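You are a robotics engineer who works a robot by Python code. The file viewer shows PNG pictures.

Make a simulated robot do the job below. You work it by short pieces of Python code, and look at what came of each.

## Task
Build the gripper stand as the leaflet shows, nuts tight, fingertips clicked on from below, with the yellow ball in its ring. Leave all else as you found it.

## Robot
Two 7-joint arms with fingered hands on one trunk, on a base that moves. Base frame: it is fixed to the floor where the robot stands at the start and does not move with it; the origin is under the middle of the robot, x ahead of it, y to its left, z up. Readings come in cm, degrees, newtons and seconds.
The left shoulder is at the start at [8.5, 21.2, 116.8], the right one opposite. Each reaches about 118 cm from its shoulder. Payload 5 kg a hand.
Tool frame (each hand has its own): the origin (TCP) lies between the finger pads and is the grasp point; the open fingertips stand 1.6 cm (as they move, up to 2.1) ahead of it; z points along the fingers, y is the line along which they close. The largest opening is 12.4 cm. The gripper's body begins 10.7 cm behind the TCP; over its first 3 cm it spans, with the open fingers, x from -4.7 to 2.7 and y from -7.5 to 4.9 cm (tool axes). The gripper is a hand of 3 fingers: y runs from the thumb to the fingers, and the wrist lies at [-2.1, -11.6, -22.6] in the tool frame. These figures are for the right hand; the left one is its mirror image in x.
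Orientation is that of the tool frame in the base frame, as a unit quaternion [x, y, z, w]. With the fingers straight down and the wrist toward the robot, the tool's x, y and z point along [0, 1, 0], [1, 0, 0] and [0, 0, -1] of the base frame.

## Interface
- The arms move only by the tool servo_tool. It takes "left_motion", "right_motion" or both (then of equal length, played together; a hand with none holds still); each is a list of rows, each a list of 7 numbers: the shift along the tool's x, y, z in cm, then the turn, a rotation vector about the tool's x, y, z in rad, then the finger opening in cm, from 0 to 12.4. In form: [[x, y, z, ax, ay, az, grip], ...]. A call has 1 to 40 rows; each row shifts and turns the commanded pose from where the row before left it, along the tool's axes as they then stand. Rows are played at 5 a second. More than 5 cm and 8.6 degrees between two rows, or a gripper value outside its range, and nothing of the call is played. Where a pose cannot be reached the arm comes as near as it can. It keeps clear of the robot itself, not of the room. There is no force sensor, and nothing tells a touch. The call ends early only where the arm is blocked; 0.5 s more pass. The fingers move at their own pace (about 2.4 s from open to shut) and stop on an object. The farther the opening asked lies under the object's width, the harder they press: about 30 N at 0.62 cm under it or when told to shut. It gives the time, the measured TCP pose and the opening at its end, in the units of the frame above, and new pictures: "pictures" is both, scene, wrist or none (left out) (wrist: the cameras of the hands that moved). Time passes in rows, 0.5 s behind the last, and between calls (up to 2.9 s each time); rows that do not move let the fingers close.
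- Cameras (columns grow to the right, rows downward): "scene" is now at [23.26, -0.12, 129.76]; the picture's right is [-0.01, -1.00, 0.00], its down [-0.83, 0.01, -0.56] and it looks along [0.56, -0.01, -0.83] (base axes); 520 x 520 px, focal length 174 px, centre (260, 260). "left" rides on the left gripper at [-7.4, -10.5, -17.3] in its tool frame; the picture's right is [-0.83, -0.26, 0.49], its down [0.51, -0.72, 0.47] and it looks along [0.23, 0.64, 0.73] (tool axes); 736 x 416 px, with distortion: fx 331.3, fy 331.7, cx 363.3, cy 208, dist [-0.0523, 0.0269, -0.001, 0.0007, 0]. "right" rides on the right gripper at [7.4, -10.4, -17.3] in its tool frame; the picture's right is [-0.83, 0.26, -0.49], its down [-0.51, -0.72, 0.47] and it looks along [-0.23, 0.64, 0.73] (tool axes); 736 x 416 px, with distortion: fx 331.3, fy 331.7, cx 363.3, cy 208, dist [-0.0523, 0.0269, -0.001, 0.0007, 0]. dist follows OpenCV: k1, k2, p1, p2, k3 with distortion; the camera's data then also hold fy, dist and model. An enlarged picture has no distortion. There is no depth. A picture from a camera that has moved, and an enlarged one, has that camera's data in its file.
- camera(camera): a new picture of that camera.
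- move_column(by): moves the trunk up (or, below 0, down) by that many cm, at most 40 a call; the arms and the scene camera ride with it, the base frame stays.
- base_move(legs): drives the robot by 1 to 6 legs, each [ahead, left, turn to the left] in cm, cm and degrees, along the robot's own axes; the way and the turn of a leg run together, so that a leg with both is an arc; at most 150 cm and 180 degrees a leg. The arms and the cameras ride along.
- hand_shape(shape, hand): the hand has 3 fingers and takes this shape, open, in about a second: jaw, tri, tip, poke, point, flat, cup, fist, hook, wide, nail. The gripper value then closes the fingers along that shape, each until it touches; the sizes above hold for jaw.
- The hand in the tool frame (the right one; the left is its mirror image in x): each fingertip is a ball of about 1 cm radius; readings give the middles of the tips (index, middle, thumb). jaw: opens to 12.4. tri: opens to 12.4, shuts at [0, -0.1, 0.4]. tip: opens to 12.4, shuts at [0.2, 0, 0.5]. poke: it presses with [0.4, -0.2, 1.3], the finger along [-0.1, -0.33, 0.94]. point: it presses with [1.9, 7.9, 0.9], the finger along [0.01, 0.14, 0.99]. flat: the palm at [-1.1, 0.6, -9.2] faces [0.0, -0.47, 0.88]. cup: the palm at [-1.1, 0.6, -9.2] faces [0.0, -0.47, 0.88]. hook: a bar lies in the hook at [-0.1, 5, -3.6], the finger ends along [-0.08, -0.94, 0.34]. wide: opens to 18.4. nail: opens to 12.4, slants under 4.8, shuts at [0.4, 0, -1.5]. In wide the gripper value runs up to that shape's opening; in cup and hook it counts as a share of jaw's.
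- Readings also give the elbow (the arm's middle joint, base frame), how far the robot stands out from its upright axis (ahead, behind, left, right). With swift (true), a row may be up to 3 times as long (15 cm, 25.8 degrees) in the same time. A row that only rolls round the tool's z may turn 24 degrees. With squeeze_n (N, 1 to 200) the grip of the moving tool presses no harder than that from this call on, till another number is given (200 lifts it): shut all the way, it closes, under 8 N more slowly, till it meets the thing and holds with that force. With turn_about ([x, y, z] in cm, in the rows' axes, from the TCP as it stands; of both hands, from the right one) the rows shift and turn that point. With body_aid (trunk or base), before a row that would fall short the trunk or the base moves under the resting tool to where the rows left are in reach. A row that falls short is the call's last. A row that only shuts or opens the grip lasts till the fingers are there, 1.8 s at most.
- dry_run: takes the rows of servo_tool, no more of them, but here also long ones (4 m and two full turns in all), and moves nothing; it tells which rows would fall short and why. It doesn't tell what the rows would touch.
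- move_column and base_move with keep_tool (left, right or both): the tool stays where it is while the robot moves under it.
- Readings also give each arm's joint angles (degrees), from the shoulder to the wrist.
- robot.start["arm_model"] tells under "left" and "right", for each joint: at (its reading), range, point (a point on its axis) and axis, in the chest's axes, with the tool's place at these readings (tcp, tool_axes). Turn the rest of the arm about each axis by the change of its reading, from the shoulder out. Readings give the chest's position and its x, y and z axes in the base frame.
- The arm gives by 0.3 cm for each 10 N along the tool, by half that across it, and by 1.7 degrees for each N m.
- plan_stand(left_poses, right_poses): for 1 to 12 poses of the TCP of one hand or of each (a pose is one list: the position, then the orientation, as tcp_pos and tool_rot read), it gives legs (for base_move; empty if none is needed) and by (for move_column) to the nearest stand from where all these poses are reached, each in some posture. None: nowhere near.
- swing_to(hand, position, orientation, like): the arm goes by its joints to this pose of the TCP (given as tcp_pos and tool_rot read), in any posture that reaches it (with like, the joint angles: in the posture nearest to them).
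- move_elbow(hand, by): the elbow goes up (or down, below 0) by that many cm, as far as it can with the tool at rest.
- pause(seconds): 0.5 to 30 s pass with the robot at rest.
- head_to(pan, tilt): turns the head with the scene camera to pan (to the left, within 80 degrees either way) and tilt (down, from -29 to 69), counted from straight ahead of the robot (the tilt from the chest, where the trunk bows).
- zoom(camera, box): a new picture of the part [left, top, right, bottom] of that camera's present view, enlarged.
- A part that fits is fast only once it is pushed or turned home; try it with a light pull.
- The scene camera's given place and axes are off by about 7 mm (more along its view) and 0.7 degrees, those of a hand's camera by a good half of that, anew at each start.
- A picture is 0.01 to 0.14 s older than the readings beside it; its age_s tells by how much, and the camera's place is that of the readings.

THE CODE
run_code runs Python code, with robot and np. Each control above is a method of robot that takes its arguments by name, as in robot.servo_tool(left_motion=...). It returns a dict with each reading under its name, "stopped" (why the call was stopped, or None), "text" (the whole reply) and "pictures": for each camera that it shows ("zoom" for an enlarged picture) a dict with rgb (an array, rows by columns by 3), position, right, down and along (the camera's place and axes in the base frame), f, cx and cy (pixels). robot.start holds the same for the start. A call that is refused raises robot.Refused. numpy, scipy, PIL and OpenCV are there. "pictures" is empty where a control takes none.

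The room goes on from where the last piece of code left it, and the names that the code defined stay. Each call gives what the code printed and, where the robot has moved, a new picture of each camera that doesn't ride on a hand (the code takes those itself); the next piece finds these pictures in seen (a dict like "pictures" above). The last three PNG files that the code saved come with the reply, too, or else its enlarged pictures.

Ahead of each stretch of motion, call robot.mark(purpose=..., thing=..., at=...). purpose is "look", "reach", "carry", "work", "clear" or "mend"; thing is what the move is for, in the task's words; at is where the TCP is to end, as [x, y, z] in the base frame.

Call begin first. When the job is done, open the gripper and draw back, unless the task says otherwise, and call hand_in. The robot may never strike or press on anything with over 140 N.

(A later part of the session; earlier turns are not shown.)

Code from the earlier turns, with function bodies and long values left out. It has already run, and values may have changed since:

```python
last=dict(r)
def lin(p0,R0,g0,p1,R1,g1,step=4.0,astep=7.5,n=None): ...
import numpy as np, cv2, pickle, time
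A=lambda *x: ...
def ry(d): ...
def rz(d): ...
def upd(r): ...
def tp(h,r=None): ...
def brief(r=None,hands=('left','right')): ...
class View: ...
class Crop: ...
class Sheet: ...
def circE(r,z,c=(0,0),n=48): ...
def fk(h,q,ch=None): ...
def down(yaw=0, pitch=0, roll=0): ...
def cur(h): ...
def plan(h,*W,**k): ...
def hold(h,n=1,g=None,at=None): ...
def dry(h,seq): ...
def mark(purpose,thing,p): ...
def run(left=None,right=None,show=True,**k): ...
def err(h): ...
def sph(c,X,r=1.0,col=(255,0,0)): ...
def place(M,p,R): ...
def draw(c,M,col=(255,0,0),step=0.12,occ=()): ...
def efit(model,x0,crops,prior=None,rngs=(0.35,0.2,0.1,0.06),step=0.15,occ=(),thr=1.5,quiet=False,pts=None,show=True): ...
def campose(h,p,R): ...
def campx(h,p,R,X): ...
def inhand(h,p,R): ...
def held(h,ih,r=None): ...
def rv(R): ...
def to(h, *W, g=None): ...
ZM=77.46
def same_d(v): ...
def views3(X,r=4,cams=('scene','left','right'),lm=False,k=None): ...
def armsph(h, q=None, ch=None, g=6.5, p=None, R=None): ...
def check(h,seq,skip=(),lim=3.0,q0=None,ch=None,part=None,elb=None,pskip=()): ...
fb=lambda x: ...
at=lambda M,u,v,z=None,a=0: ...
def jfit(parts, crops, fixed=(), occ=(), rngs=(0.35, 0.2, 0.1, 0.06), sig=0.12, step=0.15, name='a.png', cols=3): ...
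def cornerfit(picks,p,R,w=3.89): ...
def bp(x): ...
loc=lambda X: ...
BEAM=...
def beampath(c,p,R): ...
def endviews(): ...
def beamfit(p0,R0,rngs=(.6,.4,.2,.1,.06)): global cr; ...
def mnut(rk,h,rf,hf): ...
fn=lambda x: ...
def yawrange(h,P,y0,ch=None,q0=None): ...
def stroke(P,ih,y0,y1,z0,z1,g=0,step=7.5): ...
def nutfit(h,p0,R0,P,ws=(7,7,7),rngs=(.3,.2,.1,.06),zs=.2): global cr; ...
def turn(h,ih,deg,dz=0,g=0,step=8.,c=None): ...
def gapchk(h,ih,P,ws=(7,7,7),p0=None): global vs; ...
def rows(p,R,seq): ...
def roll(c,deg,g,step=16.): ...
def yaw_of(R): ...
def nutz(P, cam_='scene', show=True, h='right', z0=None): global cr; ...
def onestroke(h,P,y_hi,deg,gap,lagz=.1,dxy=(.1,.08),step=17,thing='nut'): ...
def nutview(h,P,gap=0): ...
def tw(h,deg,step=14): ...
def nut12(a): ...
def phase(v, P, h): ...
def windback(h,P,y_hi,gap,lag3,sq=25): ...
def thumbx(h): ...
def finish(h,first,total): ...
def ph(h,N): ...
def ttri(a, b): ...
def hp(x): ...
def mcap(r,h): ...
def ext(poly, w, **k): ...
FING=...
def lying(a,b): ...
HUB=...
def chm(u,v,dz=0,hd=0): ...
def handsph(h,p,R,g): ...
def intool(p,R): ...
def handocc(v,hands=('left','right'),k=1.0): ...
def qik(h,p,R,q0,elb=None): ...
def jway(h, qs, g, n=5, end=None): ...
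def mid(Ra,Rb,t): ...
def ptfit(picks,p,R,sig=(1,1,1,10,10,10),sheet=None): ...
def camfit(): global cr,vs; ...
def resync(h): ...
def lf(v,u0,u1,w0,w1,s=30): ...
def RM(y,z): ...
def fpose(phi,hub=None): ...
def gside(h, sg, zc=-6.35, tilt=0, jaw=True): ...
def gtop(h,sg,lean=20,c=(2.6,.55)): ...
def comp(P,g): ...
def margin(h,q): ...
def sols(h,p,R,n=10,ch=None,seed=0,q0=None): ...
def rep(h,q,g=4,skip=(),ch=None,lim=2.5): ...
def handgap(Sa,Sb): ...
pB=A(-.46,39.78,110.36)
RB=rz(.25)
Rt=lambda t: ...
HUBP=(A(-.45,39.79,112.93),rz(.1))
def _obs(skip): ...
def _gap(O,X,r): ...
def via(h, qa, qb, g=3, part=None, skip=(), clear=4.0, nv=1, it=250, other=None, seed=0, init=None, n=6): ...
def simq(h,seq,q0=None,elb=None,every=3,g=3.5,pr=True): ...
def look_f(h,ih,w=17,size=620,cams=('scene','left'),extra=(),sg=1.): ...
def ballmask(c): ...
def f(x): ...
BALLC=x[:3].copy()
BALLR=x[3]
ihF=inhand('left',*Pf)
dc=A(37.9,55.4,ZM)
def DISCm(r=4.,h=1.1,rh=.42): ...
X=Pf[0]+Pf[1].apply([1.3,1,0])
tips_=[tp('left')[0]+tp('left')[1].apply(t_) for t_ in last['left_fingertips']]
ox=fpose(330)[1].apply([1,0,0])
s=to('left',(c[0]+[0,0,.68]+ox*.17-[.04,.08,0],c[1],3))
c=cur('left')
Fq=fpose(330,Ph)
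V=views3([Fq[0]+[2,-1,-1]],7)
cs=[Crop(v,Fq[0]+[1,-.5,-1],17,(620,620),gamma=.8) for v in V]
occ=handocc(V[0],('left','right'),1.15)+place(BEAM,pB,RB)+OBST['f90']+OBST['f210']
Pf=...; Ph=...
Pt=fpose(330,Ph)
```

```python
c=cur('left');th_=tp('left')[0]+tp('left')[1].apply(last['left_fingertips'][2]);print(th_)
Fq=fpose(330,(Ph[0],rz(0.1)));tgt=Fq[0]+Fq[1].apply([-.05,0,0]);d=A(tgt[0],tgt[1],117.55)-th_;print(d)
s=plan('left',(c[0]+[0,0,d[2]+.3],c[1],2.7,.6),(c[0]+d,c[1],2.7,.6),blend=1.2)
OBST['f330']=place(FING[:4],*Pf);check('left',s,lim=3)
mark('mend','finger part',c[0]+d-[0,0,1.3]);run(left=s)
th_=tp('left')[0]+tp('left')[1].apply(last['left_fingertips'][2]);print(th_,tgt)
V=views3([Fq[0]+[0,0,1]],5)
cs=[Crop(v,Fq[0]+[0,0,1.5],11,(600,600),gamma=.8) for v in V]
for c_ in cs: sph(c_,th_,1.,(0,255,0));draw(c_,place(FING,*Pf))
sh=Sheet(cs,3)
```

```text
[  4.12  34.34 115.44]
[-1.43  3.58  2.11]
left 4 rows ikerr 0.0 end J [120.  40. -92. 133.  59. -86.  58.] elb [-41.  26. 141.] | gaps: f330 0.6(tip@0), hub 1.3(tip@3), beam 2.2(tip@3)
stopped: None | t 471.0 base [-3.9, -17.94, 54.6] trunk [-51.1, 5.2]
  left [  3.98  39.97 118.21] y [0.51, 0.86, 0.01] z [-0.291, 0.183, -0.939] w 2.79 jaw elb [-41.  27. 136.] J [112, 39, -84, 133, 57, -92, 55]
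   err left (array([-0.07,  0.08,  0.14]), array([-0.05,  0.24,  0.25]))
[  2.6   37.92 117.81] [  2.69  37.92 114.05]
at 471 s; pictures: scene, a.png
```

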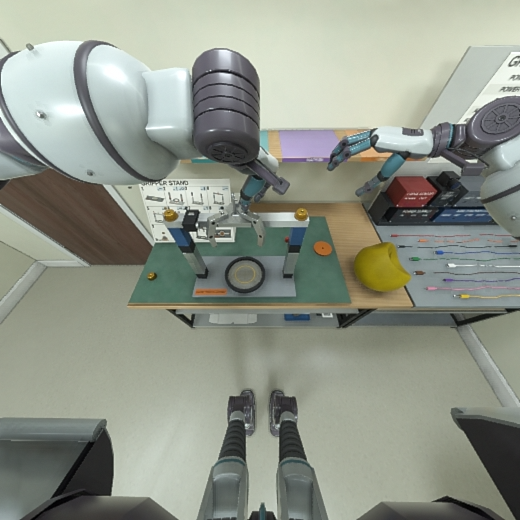

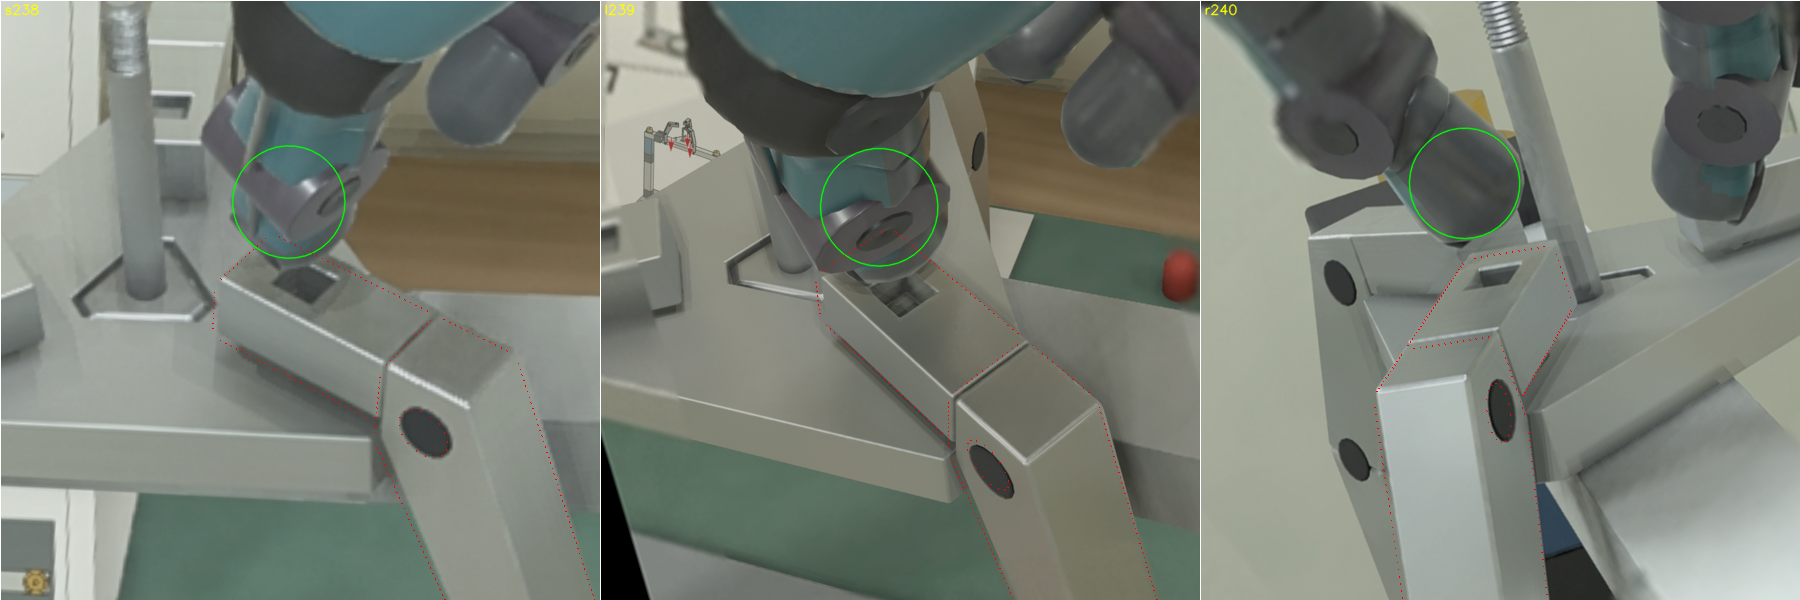

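```python
c=cur('left');s=to('left',(c[0]+[.05,.03,-.7],c[1],1),(c[0]+[.05,.03,-1.6],c[1],4))
mark('work','finger part',s[-1][0]);run(left=s)
th_=tp('left')[0]+tp('left')[1].apply(last['left_fingertips'][2]);print(th_)
V=views3([Fq[0]+[2,-1,-1]],7)
cs=[Crop(v,Fq[0]+[1,-.5,-1],17,(620,620),gamma=.8) for v in V]
occ=handocc(V[0],('left','right'),1.15)+place(BEAM,pB,RB)+OBST['f90']+OBST['f210']
Pf,Ph=jfit([(FING,Fq[0]+[0,0,.15],Fq[1]*ry(1),(.2,.2,.4,3,3,3)),(HUB,*HUBP,(.15,.15,.12,2,1,1))],cs,occ=occ,sig=.15,rngs=(.5,.35,.2,.1,.06))
Pt=fpose(330,Ph);print('rel',Pt[1].inv().apply(Pf[0]-Pt[0]),rv(Pt[1].inv()*Pf[1]))
```

```text
stopped: None | t 472.4 base [-3.9, -17.94, 54.6] trunk [-51.1, 5.2]
  left [  4.22  39.94 116.88] y [0.513, 0.859, 0.008] z [-0.291, 0.182, -0.939] w 2.67 jaw elb [-41.  27. 136.] J [111, 39, -85, 133, 56, -91, 55]
   err left (array([0.12, 0.02, 0.41]), array([-0.18,  0.26,  0.11]))
[  2.71  38.04 116.7 ]
  part 0 [  2.74  37.83 114.11] tilt/turn [-0.04 -0.51 -0.23] moved [-0.   -0.07 -0.09] axis [0.006, -0.008, 1.0]
  part 1 [ -0.46  39.67 112.83] tilt/turn [-0.19 -0.04 -0.26] moved [-0.01 -0.12 -0.1 ] axis [-0.001, 0.003, 1.0]
  cams [-0.11  0.01  0.05 -0.2   0.01  0.06]
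rel [-0.01  0.01  0.07] [0.36 0.67 0.04]
at 472 s; pictures: scene, a.png
```

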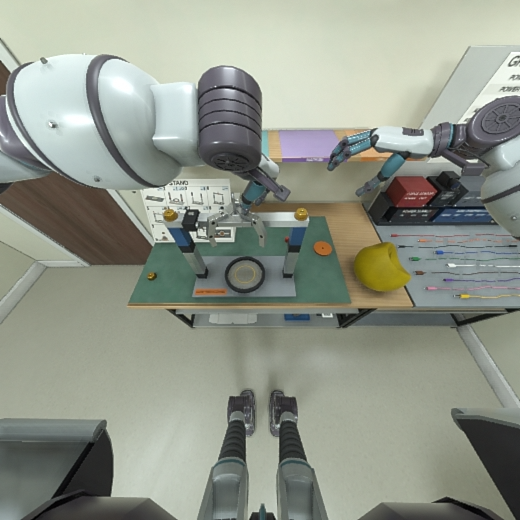

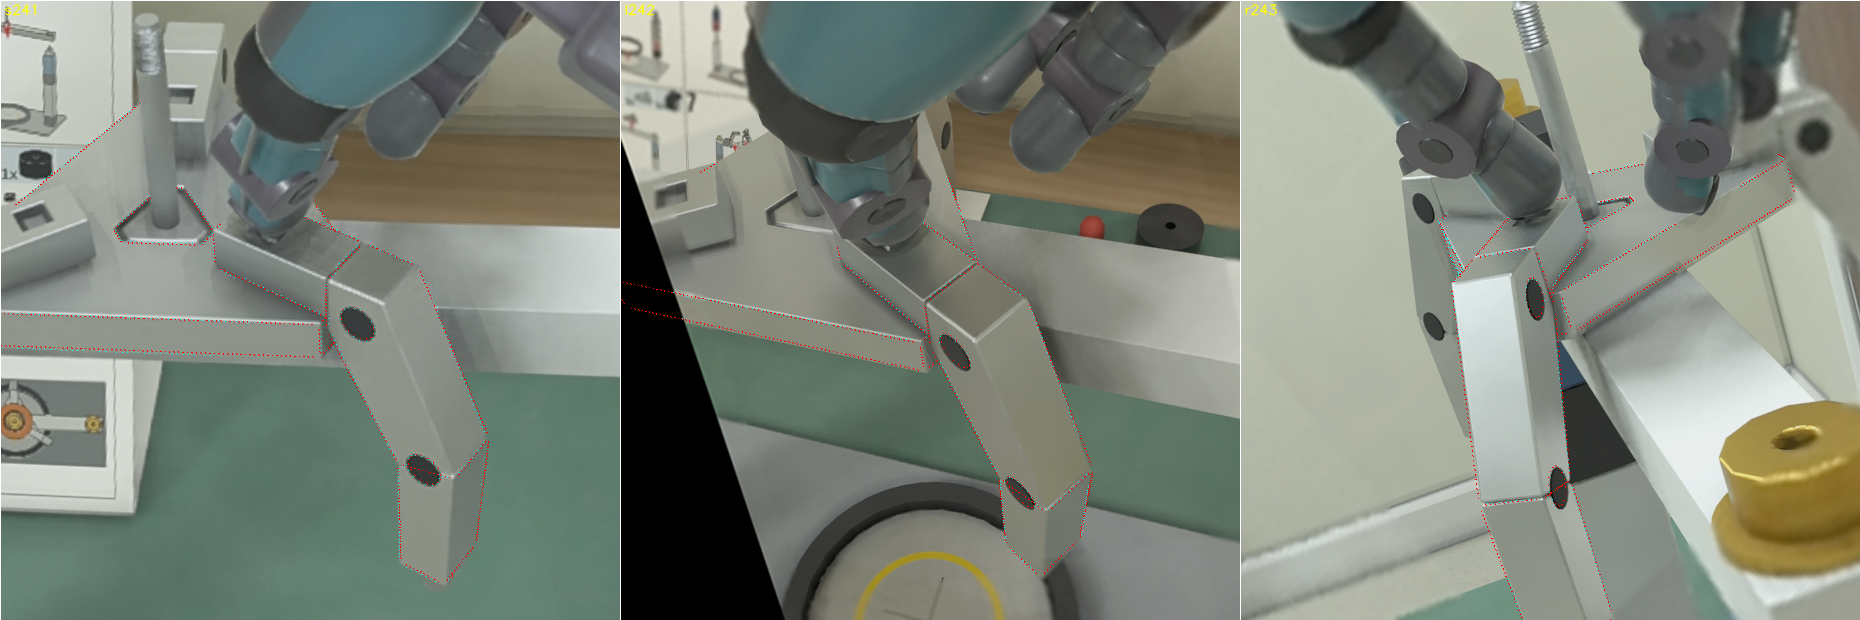

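```python
OBST['f330']=place(FING[:4],*fpose(330))
def fitcyl(mk,x0,cs,sig,occ=(),rngs=(.5,.3,.15,.08)):
    vs=[c.v for c in cs];d0=[v.d.copy() for v in vs];n=len(x0)
    def mod(x):
        for i,v in enumerate(vs): v.d=d0[i]+np.r_[0,0,0,x[n+2*i:n+2*i+2],0]
        return mk(x[:n])
    X0=np.r_[x0,np.zeros(2*len(vs))];S=np.r_[sig,np.concatenate([[.06 if v.cam=='scene' else .15]*2 for v in vs])]
    x=efit(mod,X0,cs,prior=lambda x:(x-X0)/S,rngs=rngs,occ=occ,quiet=True);mod(x);print(x);return x[:n]
cs=[Crop(v,dc+[0,0,.5],12,(600,600),gamma=.8) for v in(VIEWS['s229'],VIEWS['r198'])]
xd=fitcyl(lambda x:place(DISCm(x[2],x[3],x[4]),A(x[0],x[1],ZM),rz(0)),A(37.8,55.05,4.4,1.0,.42),cs,A(.5,.5,.3,.2,.05))
sh=Sheet(cs,2)
DISC=DISCm(*xd[2:]);pD=A(xd[0],xd[1],ZM)
Rk=down(90);pk=pD+[0,0,1.42]+Rk.apply([.25,0,0])
c=cur('right')
sR=plan('right',(A(36,52,100),mid(c[1],Rk,.8),10.4),(pk+[0,0,7],Rk,10.4),(pk+[0,0,3],Rk,10.4,.5),blend=6)
check('right',sR,lim=6);dry('right',sR);check('right',[(pk,Rk,10.4)],lim=6,q0=check('right',sR,lim=0))
pw,Rw=A(-26,50,123),down(-68,25);print(campx('left',pw,Rw,[A(-.45,39.8,121),HUBP[0]]),campose('left',pw,Rw)[0])
c=cur('left')
sL=plan('left',(c[0]+[.8,0,3],c[1],2.7,.6),(c[0]+[1,2,9],c[1],3.),(A(-10,46,129),mid(c[1],Rw,.5),4.),(pw,Rw,5.),blend=4)
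check('left',sL,lim=4);dry('left',sL);print(len(sL),len(sR))
```

```text
[37.96 55.29  4.42  0.68  0.42  0.02  0.04  0.11  0.  ]
right 14 rows ikerr 0.0 end J [ 64.  45. -52.  73.  97. -75. -78.] elb [ 60.  15. 110.] | gaps: disc 2.6(tip@13), ball 3.1(fore@13), table 4.8(thumb@13)
right 14 rows: every row is in reach
right fingertips at the last pose, as now bent (base frame): [[57.7, 25.3, 81.3], [59.1, 27.3, 81.3], [67.6, 19.4, 81.5]]
right 14 rows ikerr 0.0 end J [ 64.  45. -52.  73.  97. -75. -78.] elb [ 60.  15. 110.] | gaps: 
right 1 rows ikerr 0.0 end J [ 63.  44. -52.  70.  97. -74. -80.] elb [ 60.  15. 109.] | gaps: ball 0.8(fore@0), disc 1.2(tip@0), table 1.8(thumb@0)
[[513.  87.  41.]
 [540. 148.  44.]] [-38.79  36.85 134.26]
left 14 rows ikerr 0.0 end J [ 90.  74. -61.  99. 133. -59. -53.] elb [-59.   3. 129.] | gaps: f330 0.6(tip@0), hub 0.7(tip@0), beam 2.4(tip@0), f90 3.3(tip@0)
left 14 rows: every row is in reach
left fingertips at the last pose, as now bent (base frame): [[9.6, 54.6, 123.6], [10.2, 56.9, 123.6], [5.6, 56.5, 121.8]]
14 14
at 472 s; pictures: scene, a.png
```

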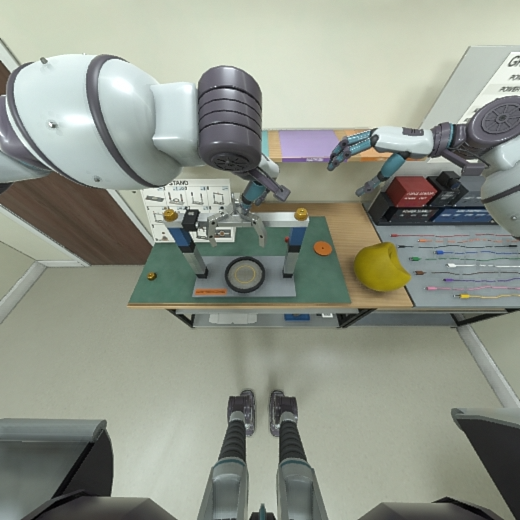

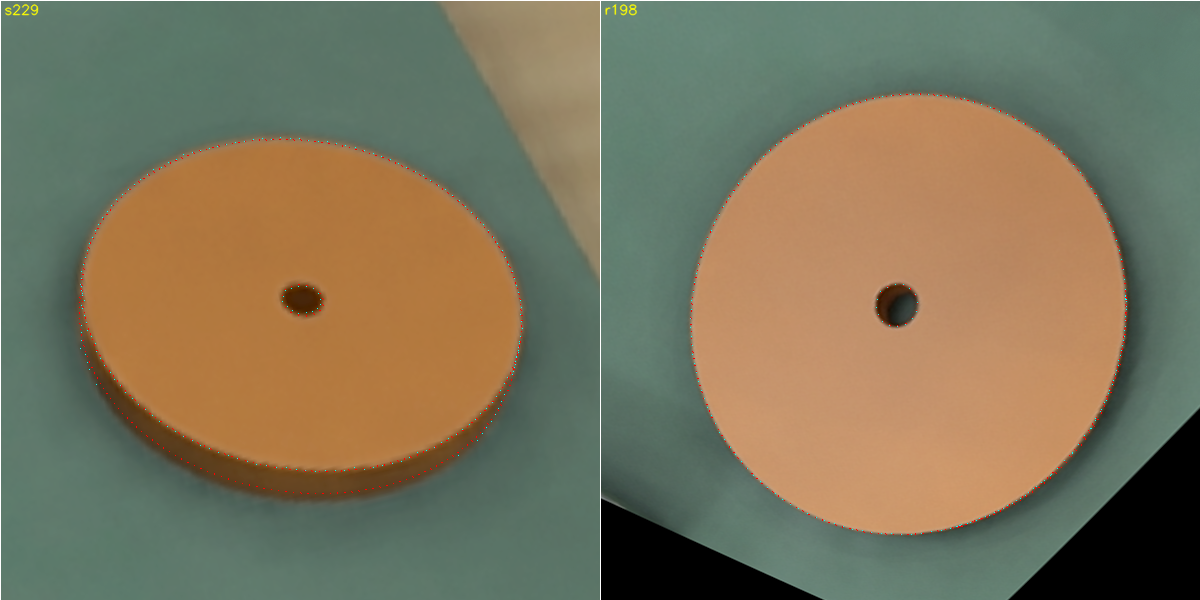

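```python
xd=fitcyl(lambda x:place(DISCm(x[2],x[3],x[4]),A(x[0],x[1],ZM),rz(0)),A(37.9,55.15,4.42,.85,.42),cs,A(.5,.5,.3,.02,.05),rngs=(.1,.06))
DISC=DISCm(4.42,.85,.42);pD=A(xd[0],xd[1],ZM)
Rk=down(45);pk=pD+[0,0,1.35]+Rk.apply([.25,0,0])
c=cur('right')
sR=plan('right',(A(36,52,100),mid(c[1],Rk,.8),10.4),(pk+[0,0,7],Rk,10.4),(pk+[0,0,3],Rk,10.4,.5),blend=6)
q=check('right',sR,lim=6);dry('right',sR);check('right',[(pk,Rk,10.4)],lim=6,q0=q)
mark('reach','orange disc',sR[-1][0]);run(left=sL,right=sR)
V=views3([pD],6,cams=('scene','right'))
cs=[Crop(v,pD+[0,0,.5],15,(600,600),gamma=.8) for v in V]
(pf,Rf),=jfit([(DISC,pD,rz(0),(.3,.3,.02,.1,.1,.01))],cs,occ=handocc(V[0],k=1.15),sig=.08)
vl=View('left');same_d(vl);vl.look([HUBP[0]],9);V[0].look([HUBP[0]],9)
Sheet([Crop(v,HUBP[0],22,(640,640),gamma=.8) for v in(V[0],vl)],2,'b.png')
```

```text
[37.95 55.25  4.41  0.85  0.4   0.04  0.03  0.08 -0.02]
right 14 rows ikerr 0.0 end J [ 56.  53. -50.  90.  75. -50. -23.] elb [ 65.   8. 110.] | gaps: disc 2.5(tip@13), ball 3.0(fore@13), table 4.7(thumb@13)
right 14 rows: every row is in reach
right fingertips at the last pose, as now bent (base frame): [[60.9, 28.4, 81.2], [63.3, 28.8, 81.2], [63.7, 17.2, 81.4]]
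right 1 rows ikerr 0.0 end J [ 54.  52. -50.  88.  75. -48. -25.] elb [ 64.   8. 108.] | gaps: ball 0.7(fore@0), disc 1.1(tip@0), table 1.7(thumb@0)
stopped: None | t 475.7 base [-3.9, -17.94, 54.6] trunk [-51.1, 5.2]
  left [-25.83  50.06 123.16] y [0.841, 0.338, 0.423] z [0.39, 0.164, -0.906] w 4.89 jaw elb [-59.   3. 130.] J [91, 74, -62, 99, 134, -59, -54]
  right [38.11 54.86 81.63] y [-0.708, 0.706, -0.002] z [0.001, -0.002, -1.0] w 10.24 jaw elb [ 66.   8. 111.] J [58, 54, -54, 90, 77, -48, -22]
   err left (array([0.17, 0.06, 0.16]), array([0.34, 0.09, 0.05]))
   err right (array([ 0.34, -0.22, -0.18]), array([-0.09, -0.07,  0.07]))
  part 0 [37.86 55.3  77.45] tilt/turn [-0.02 -0.02 -0.  ] moved [-0.09  0.05 -0.01] axis [-0.0, 0.0, 1.0]
  cams [0.   0.01 0.03 0.03]
at 476 s; pictures: scene, a.png, b.png
```

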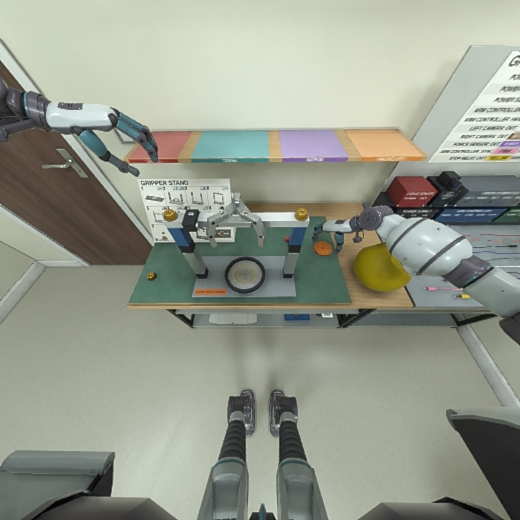

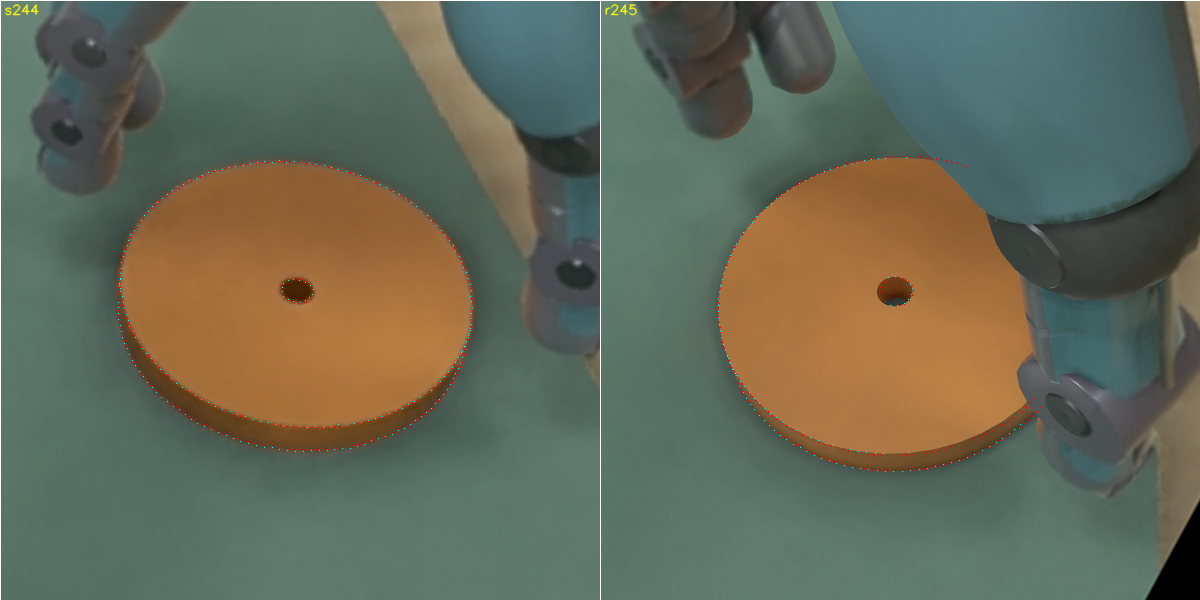

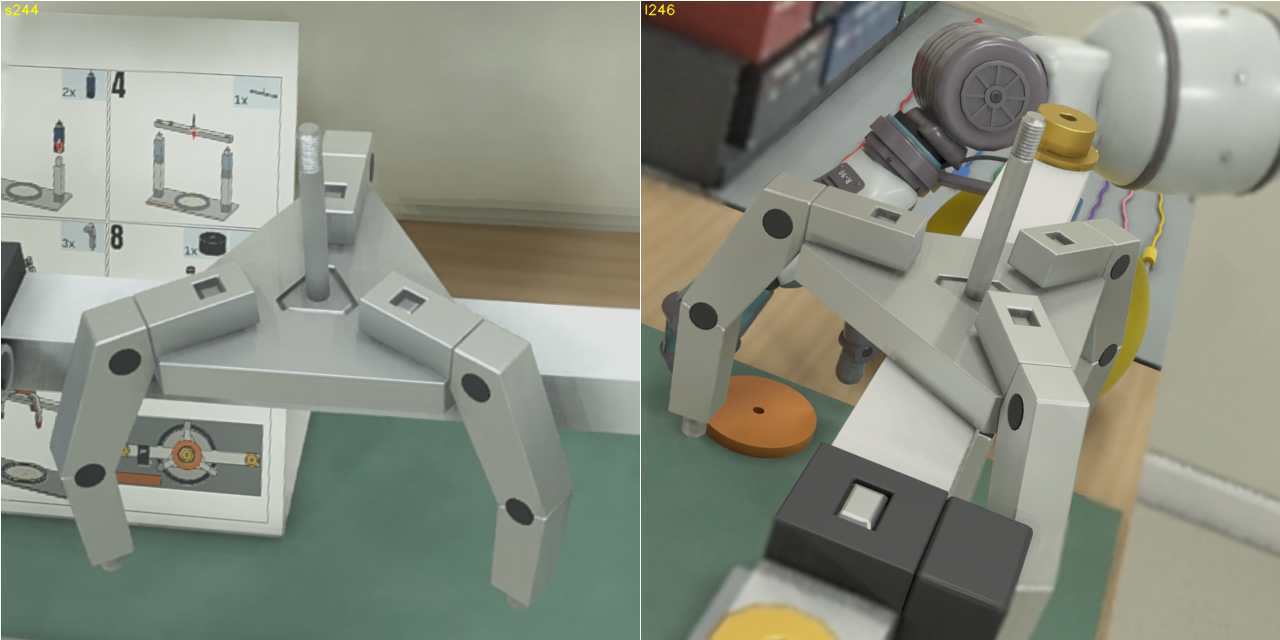

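```python
pD=A(pf[0],pf[1],ZM);pk=pD+[0,0,1.33]+Rk.apply([.25,0,0])
def ballgap(h,q,g=5): return min((round(np.linalg.norm(c_-BALLC)-BALLR-r_,1),n_) for c_,r_,n_ in armsph(h,q,None,g))
q=A(last['right_joint angles']);print(ballgap('right',q))
for el in([66,8,111],[65,8,108],[63,7,105]): print(el,ballgap('right',qik('right',pk,Rk,q,el)))
P=fk('right',q)[2];print(P[5],P[3])
print(last['right_fingertips'])
V[0].look([A(52,38,98)],14);vl.look([A(52,38,98)],14)
cs=[Crop(v,A(52,38,98),40,(640,640),gamma=.8) for v in(V[0],vl)]
for c_ in cs:
    for x_,r_,n_ in armsph('right',q,None,10): 
        if n_ in('fore','camera','wrist'): sph(c_,x_,r_,(0,255,0))
Sheet(cs,2,'b.png')
```

```text
(np.float64(5.4), 'fore')
[66, 8, 111] (np.float64(3.4), 'fore')
[65, 8, 108] (np.float64(2.8), 'fore')
[63, 7, 105] (np.float64(2.2), 'fore')
[ 47.69  48.37 104.27] [ 65.63   8.42 110.97]
[[0.85, 6.04, 0.54], [-1.64, 6.16, 0.54], [0.06, -6.19, 0.27]]
at 476 s; pictures: b.png
```

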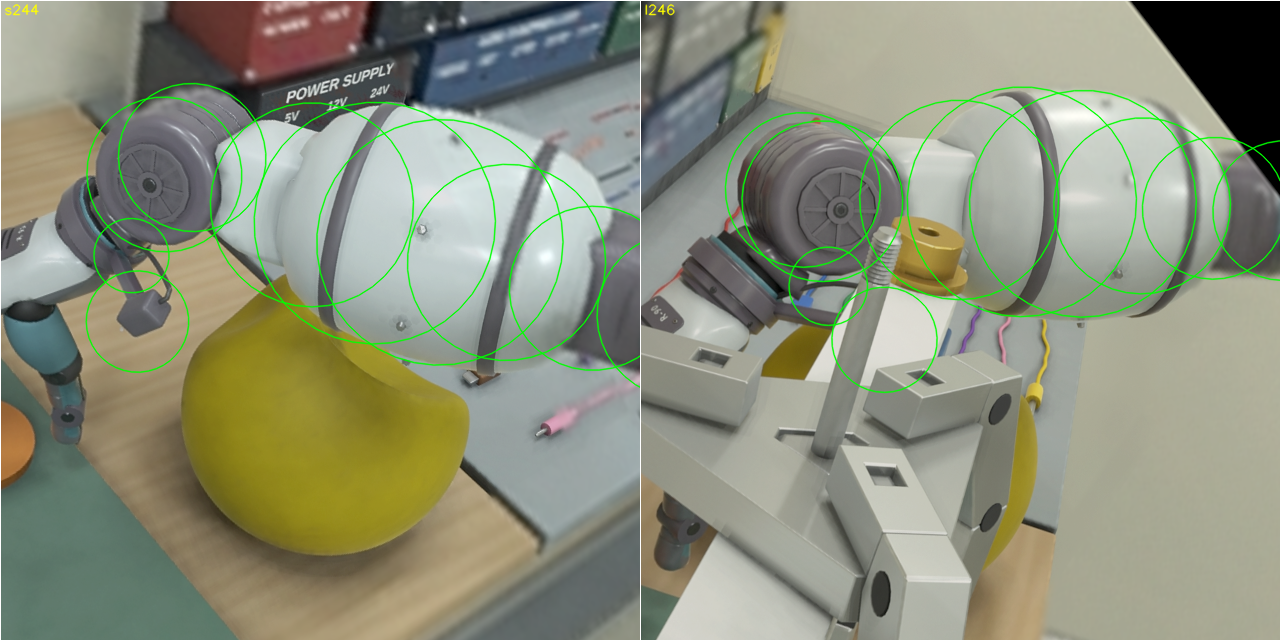

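```python
e=err('right')[0];t=pk-e*[1,1,0]
s=to('right',(t+[0,0,.8],Rk,2),(t,Rk,2),g=9.8)
mark('reach','orange disc',t);run(right=s)
run(right=hold('right',2,6.5),squeeze_n=20)
print(last['right_fingertips'])
V=views3([pD],6)
cs=[Crop(v,pD+[0,0,.5],15,(600,600),gamma=.8) for v in V]
(pf,Rf),=jfit([(DISC,pD,rz(0),(.3,.3,.1,2,2,.01))],cs[0:3:2],occ=handocc(V[0],k=1.15),sig=.08)
sh=Sheet(cs,3)
```

```text
stopped: None | t 476.8 base [-3.9, -17.94, 54.6] trunk [-51.1, 5.2]
  right [37.41 55.04 78.82] y [-0.708, 0.706, -0.002] z [-0.0, -0.003, -1.0] w 9.87 jaw elb [ 65.   9. 110.] J [57, 53, -54, 88, 76, -47, -24]
   err right (array([ 0.06, -0.31,  0.03]), array([-0.16,  0.01,  0.07]))
stopped: None | t 478.2 base [-3.9, -17.94, 54.6] trunk [-51.1, 5.2]
  right [37.46 55.01 78.81] y [-0.707, 0.708, -0.004] z [0.003, -0.003, -1.0] w 7.74 jaw elb [ 65.   9. 110.] J [57, 53, -54, 88, 76, -47, -24]
   err right (array([ 0.12, -0.33,  0.02]), array([-0.18, -0.15, -0.04]))
[[0.9, 4.67, 0.41], [-1.46, 4.91, 0.51], [0.14, -5.11, 0.47]]
  part 0 [38.   55.28 77.42] tilt/turn [ 0.01 -0.17 -0.  ] moved [ 0.14 -0.02 -0.04] axis [-0.003, -0.0, 1.0]
  cams [ 0.02  0.01  0.01 -0.01]
at 478 s; pictures: scene, a.png
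```

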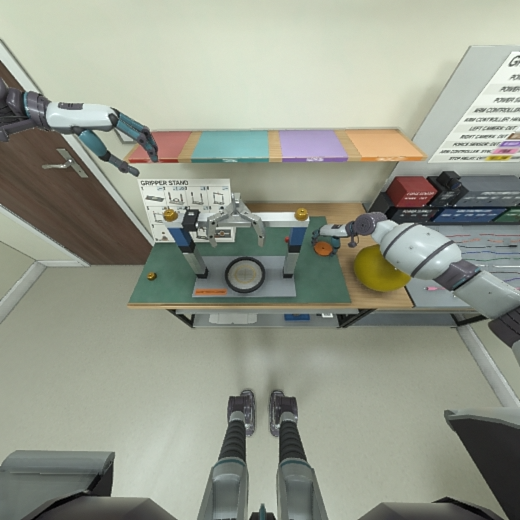

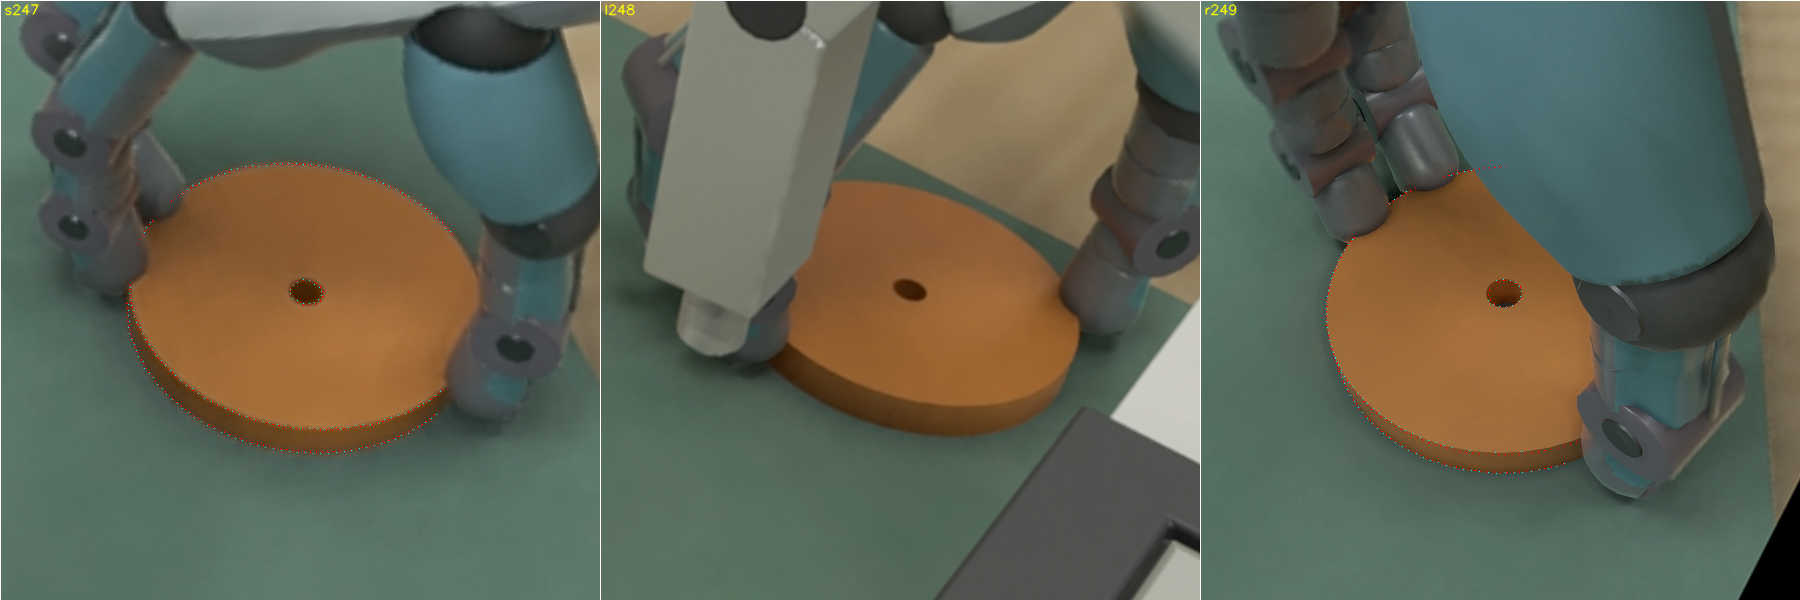

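```python
ihD=inhand('right',pf,rz(0));print(ihD[0]);OBST.pop('disc',None)
c=cur('right');BT=A(-.46,39.75,120.9)
mark('carry','orange disc',BT+[0,0,2.2])
run(right=to('right',(c[0]+[0,0,.6],c[1],1),(c[0]+[0,0,2.6],c[1],2)))
print(last['right_fingertips'])
pp,Rp=held('right',ihD);V=views3([pp],6)
cs=[Crop(v,pp+[0,0,.5],15,(600,600),gamma=.8) for v in V]
(pf,Rf),=jfit([(DISC,pp,Rp,(.3,.3,.3,3,3,.01))],cs[0:3:2],occ=handocc(V[0],k=1.15),sig=.08)
sh=Sheet(cs,3)
```

```text
[-0.57 -0.19  1.39]
stopped: None | t 479.3 base [-3.9, -17.94, 54.6] trunk [-51.1, 5.2]
  right [37.52 55.19 81.27] y [-0.708, 0.706, -0.002] z [0.001, -0.002, -1.0] w 6.5 jaw elb [ 65.   9. 111.] J [58, 54, -54, 90, 76, -49, -22]
   err right (array([ 0.17, -0.15, -0.12]), array([-0.09, -0.07,  0.07]))
[[0.8, 4.02, 0.45], [-1.64, 4.23, 0.46], [0.05, -4.57, 0.42]]
  part 0 [38.46 55.28 79.46] tilt/turn [-0.26  0.5   0.  ] moved [ 0.4  -0.18 -0.42] axis [0.01, 0.003, 1.0]
  cams [0.   0.01 0.02 0.  ]
at 479 s; pictures: scene, a.png
```

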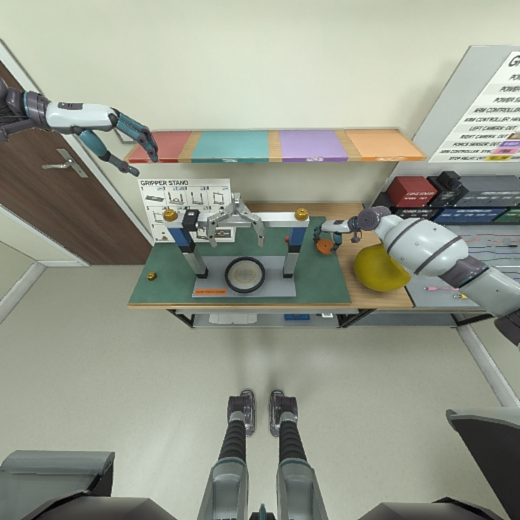

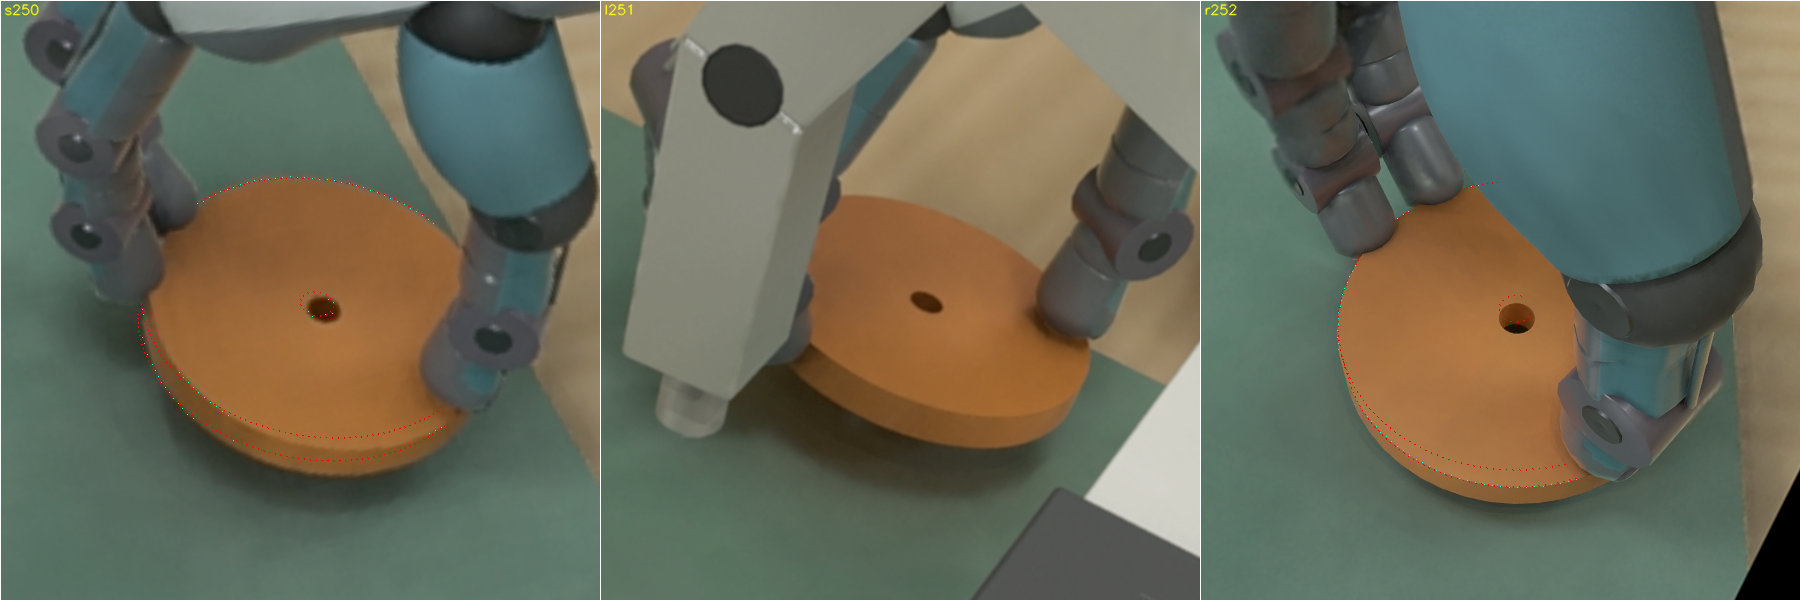

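```python
r=upd(robot.pause(seconds=.5));brief(hands=('right',));print(last['right_fingertips'])
V=views3([pD+[0,0,1]],7)
cs=[Crop(v,pD+[0,0,1],16,(600,600),gamma=.8) for v in V]
for c_ in cs: draw(c_,place(DISC,pD,rz(0)))
sh=Sheet(cs,3)
```

```text
stopped: None | t 479.8 base [-3.9, -17.94, 54.6] trunk [-51.1, 5.2]
  right [37.64 55.27 81.37] y [-0.708, 0.706, -0.002] z [0.001, -0.002, -1.0] w 6.23 jaw elb [ 65.   9. 111.] J [58, 54, -54, 90, 76, -49, -22]
[[0.75, 3.87, 0.49], [-1.57, 4.28, 0.49], [0.12, -4.21, 0.37]]
at 480 s; pictures: scene, a.png
```

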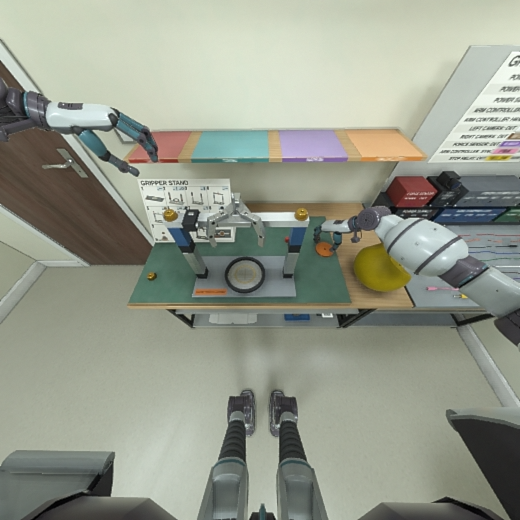

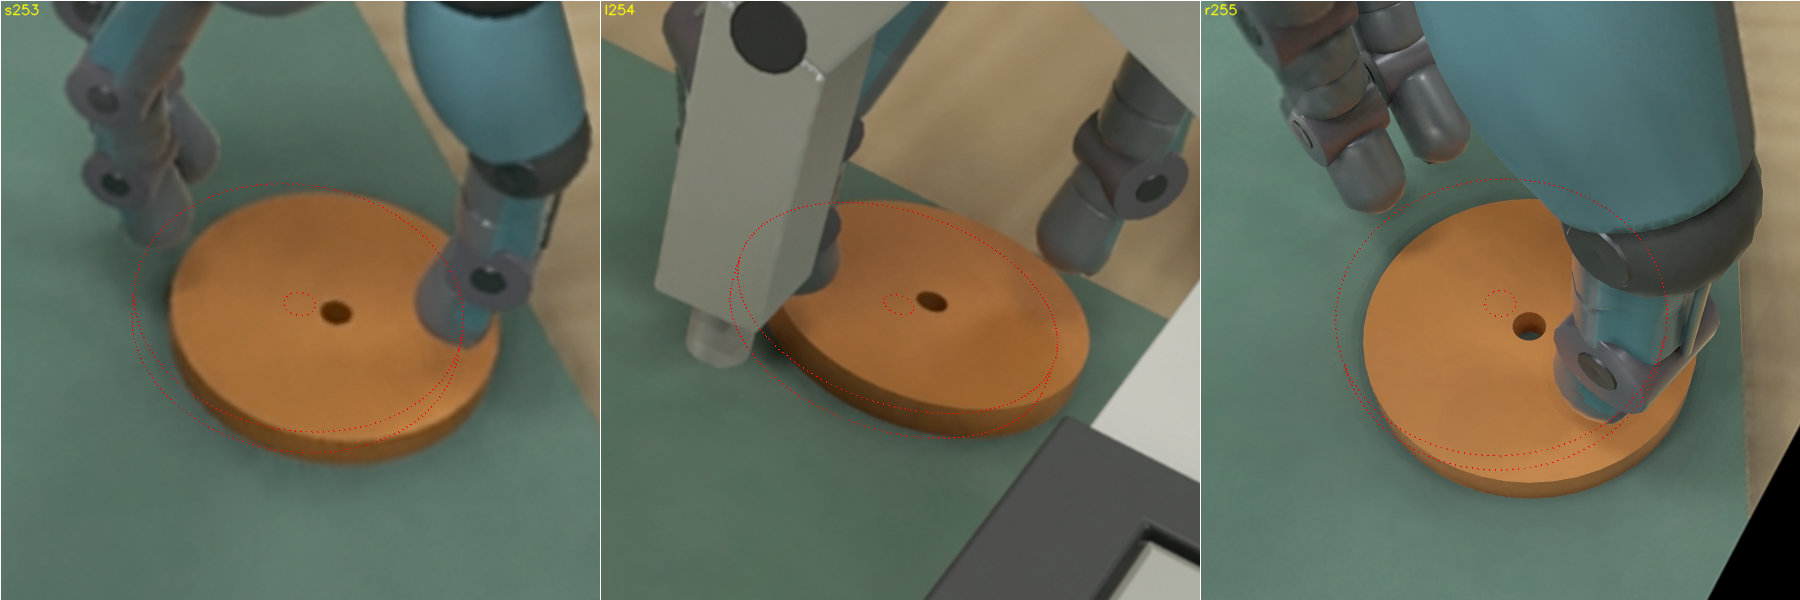

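```python
cs=[Crop(v,pD+[1,-.3,.5],15,(600,600),gamma=.8) for v in V]
(pf,Rf),=jfit([(DISC,pD+[.85,-.6,0],rz(0),(.5,.5,.02,.1,.1,.01))],cs,occ=handocc(V[0],k=1.15)+OBST['f90'],sig=.08,rngs=(.6,.35,.2,.1,.06))
pD2=A(pf[0],pf[1],ZM)
cs=[]
for n in('s247','l248','r249'):
    v=VIEWS[n];p_,R_=tp('right',v.read);tt=[p_+R_.apply(t_) for t_ in v.read['right_fingertips']]
    for k in(0,2):
        c_=Crop(v,tt[k],5,(500,500),gamma=.7);sph(c_,tt[k],1.,(0,255,0));c_.lines(circE(.5,ZM,tt[k][:2]),(255,0,255));cs.append(c_)
print(tt)
sh=Sheet(cs[0::2]+cs[1::2],3)
```

```text
part 0 [38.72 54.68 77.45] tilt/turn [-0.   -0.01 -0.  ] moved [ 0.01 -0.02 -0.01] axis [-0.0, 0.0, 1.0]
  cams [-0.01  0.03  0.02 -0.02  0.06  0.03]
[array([33.52, 57.68, 78.38]), array([35.02, 59.52, 78.28]), array([40.97, 51.3 , 78.36])]
at 480 s; pictures: a.png
```

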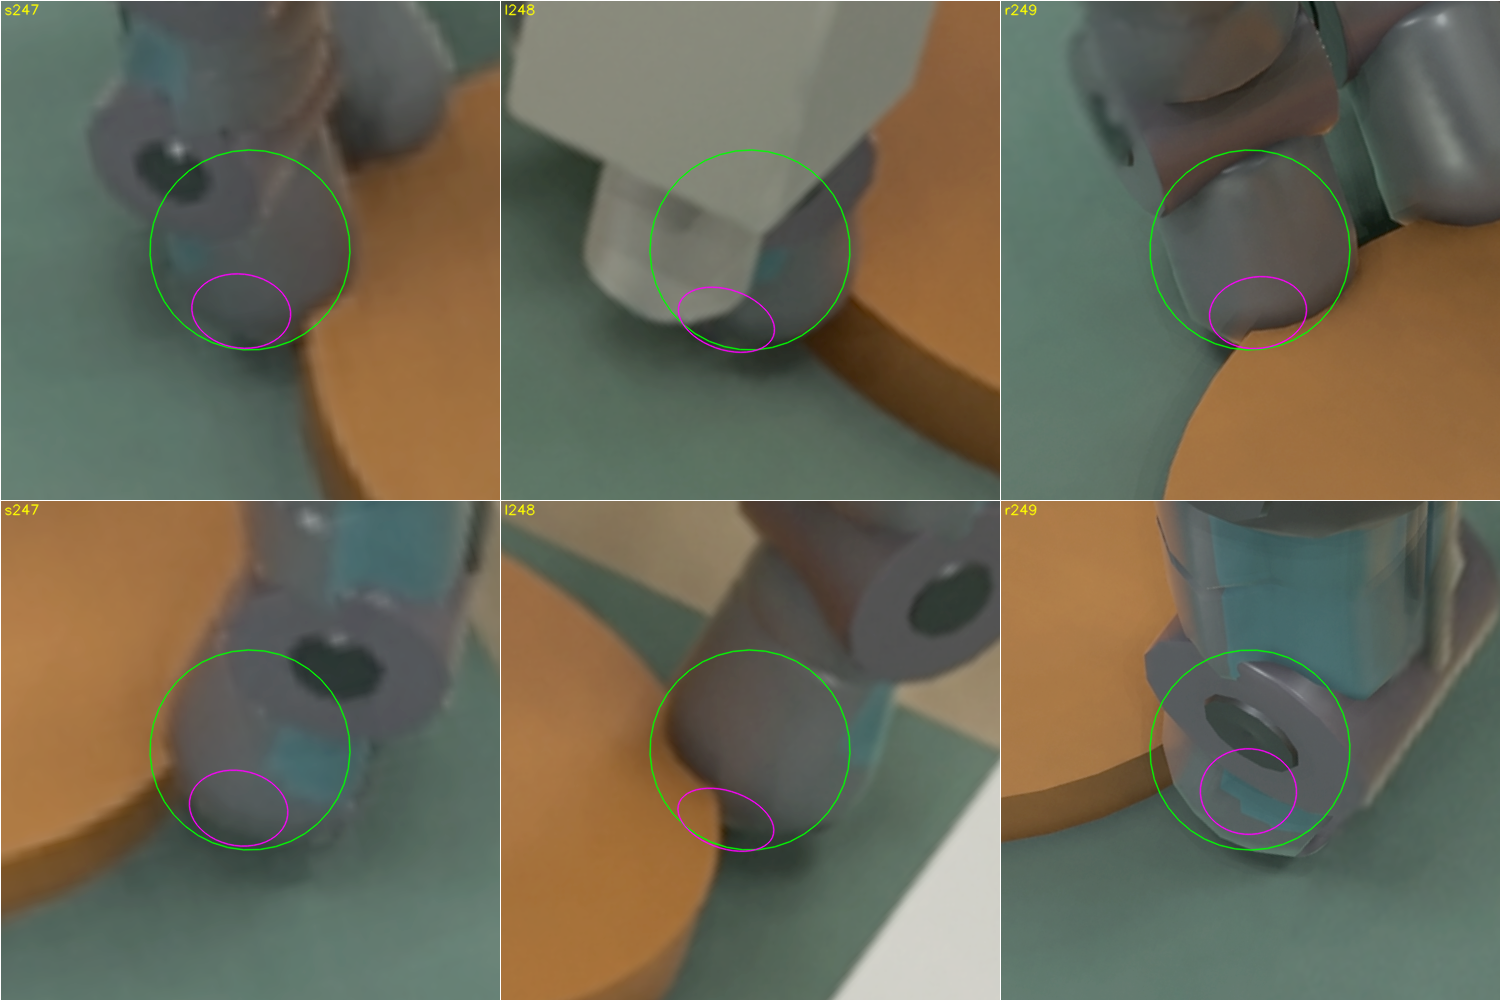

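```python
pD=pD2;Rk=down(45,.8);pk=pD+[0,0,1.12]+Rk.apply([.15,0,0])
c=cur('right');e=A(.12,-.22,0);t=pk-e
s=[(c[0]+(t-c[0])*[.5,.5,0],c[1],10.),(A(t[0],t[1],c[0][2]),Rk,10.),(A(t[0],t[1],c[0][2]-.2),Rk,10.)]+lin(A(t[0],t[1],c[0][2]-.2),Rk,10.,t+[0,0,.8],Rk,10.,n=2)+lin(t+[0,0,.8],Rk,10.,t,Rk,9.6,n=2)
mark('mend','orange disc',t);run(right=s)
print(last['right_fingertips'])
run(right=hold('right',2,0.),squeeze_n=6)
print(last['right_fingertips'])
V=views3([pD],6)
cs=[Crop(v,pD+[0,0,.5],15,(600,600),gamma=.8) for v in V]
(pf,Rf),=jfit([(DISC,pD,rz(0),(.3,.3,.1,2,2,.01))],cs[0:3:2],occ=handocc(V[0],k=1.15),sig=.08)
sh=Sheet(cs,3)
```

```text
stopped: None | t 481.7 base [-3.9, -17.94, 54.6] trunk [-51.1, 5.2]
  right [38.95 54.49 78.83] y [-0.704, 0.711, 0.006] z [-0.001, 0.007, -1.0] w 9.14 jaw elb [ 66.   8. 110.] J [56, 54, -54, 88, 77, -46, -25]
   err right (array([ 0.46, -0.31,  0.25]), array([-0.16, -0.52, -0.28]))
[[0.91, 5.17, 0.56], [-1.6, 5.21, 0.47], [0.0, -5.05, 0.52]]
stopped: None | t 482.6 base [-3.9, -17.94, 54.6] trunk [-51.1, 5.2]
  right [38.85 54.74 78.73] y [-0.704, 0.711, 0.006] z [-0.001, 0.007, -1.0] w 8.25 jaw elb [ 66.   8. 110.] J [56, 54, -54, 88, 77, -45, -25]
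   err right (array([ 0.35, -0.05,  0.15]), array([-0.16, -0.52, -0.28]))
[[0.8, 5.05, 0.48], [-1.63, 5.06, 0.5], [-0.05, -5.28, 0.44]]
  part 0 [38.83 54.66 77.45] tilt/turn [-0.13 -0.24 -0.  ] moved [ 0.11 -0.02 -0.01] axis [-0.004, 0.002, 1.0]
  cams [ 0.03 -0.   -0.01 -0.02]
at 483 s; pictures: scene, a.png
```

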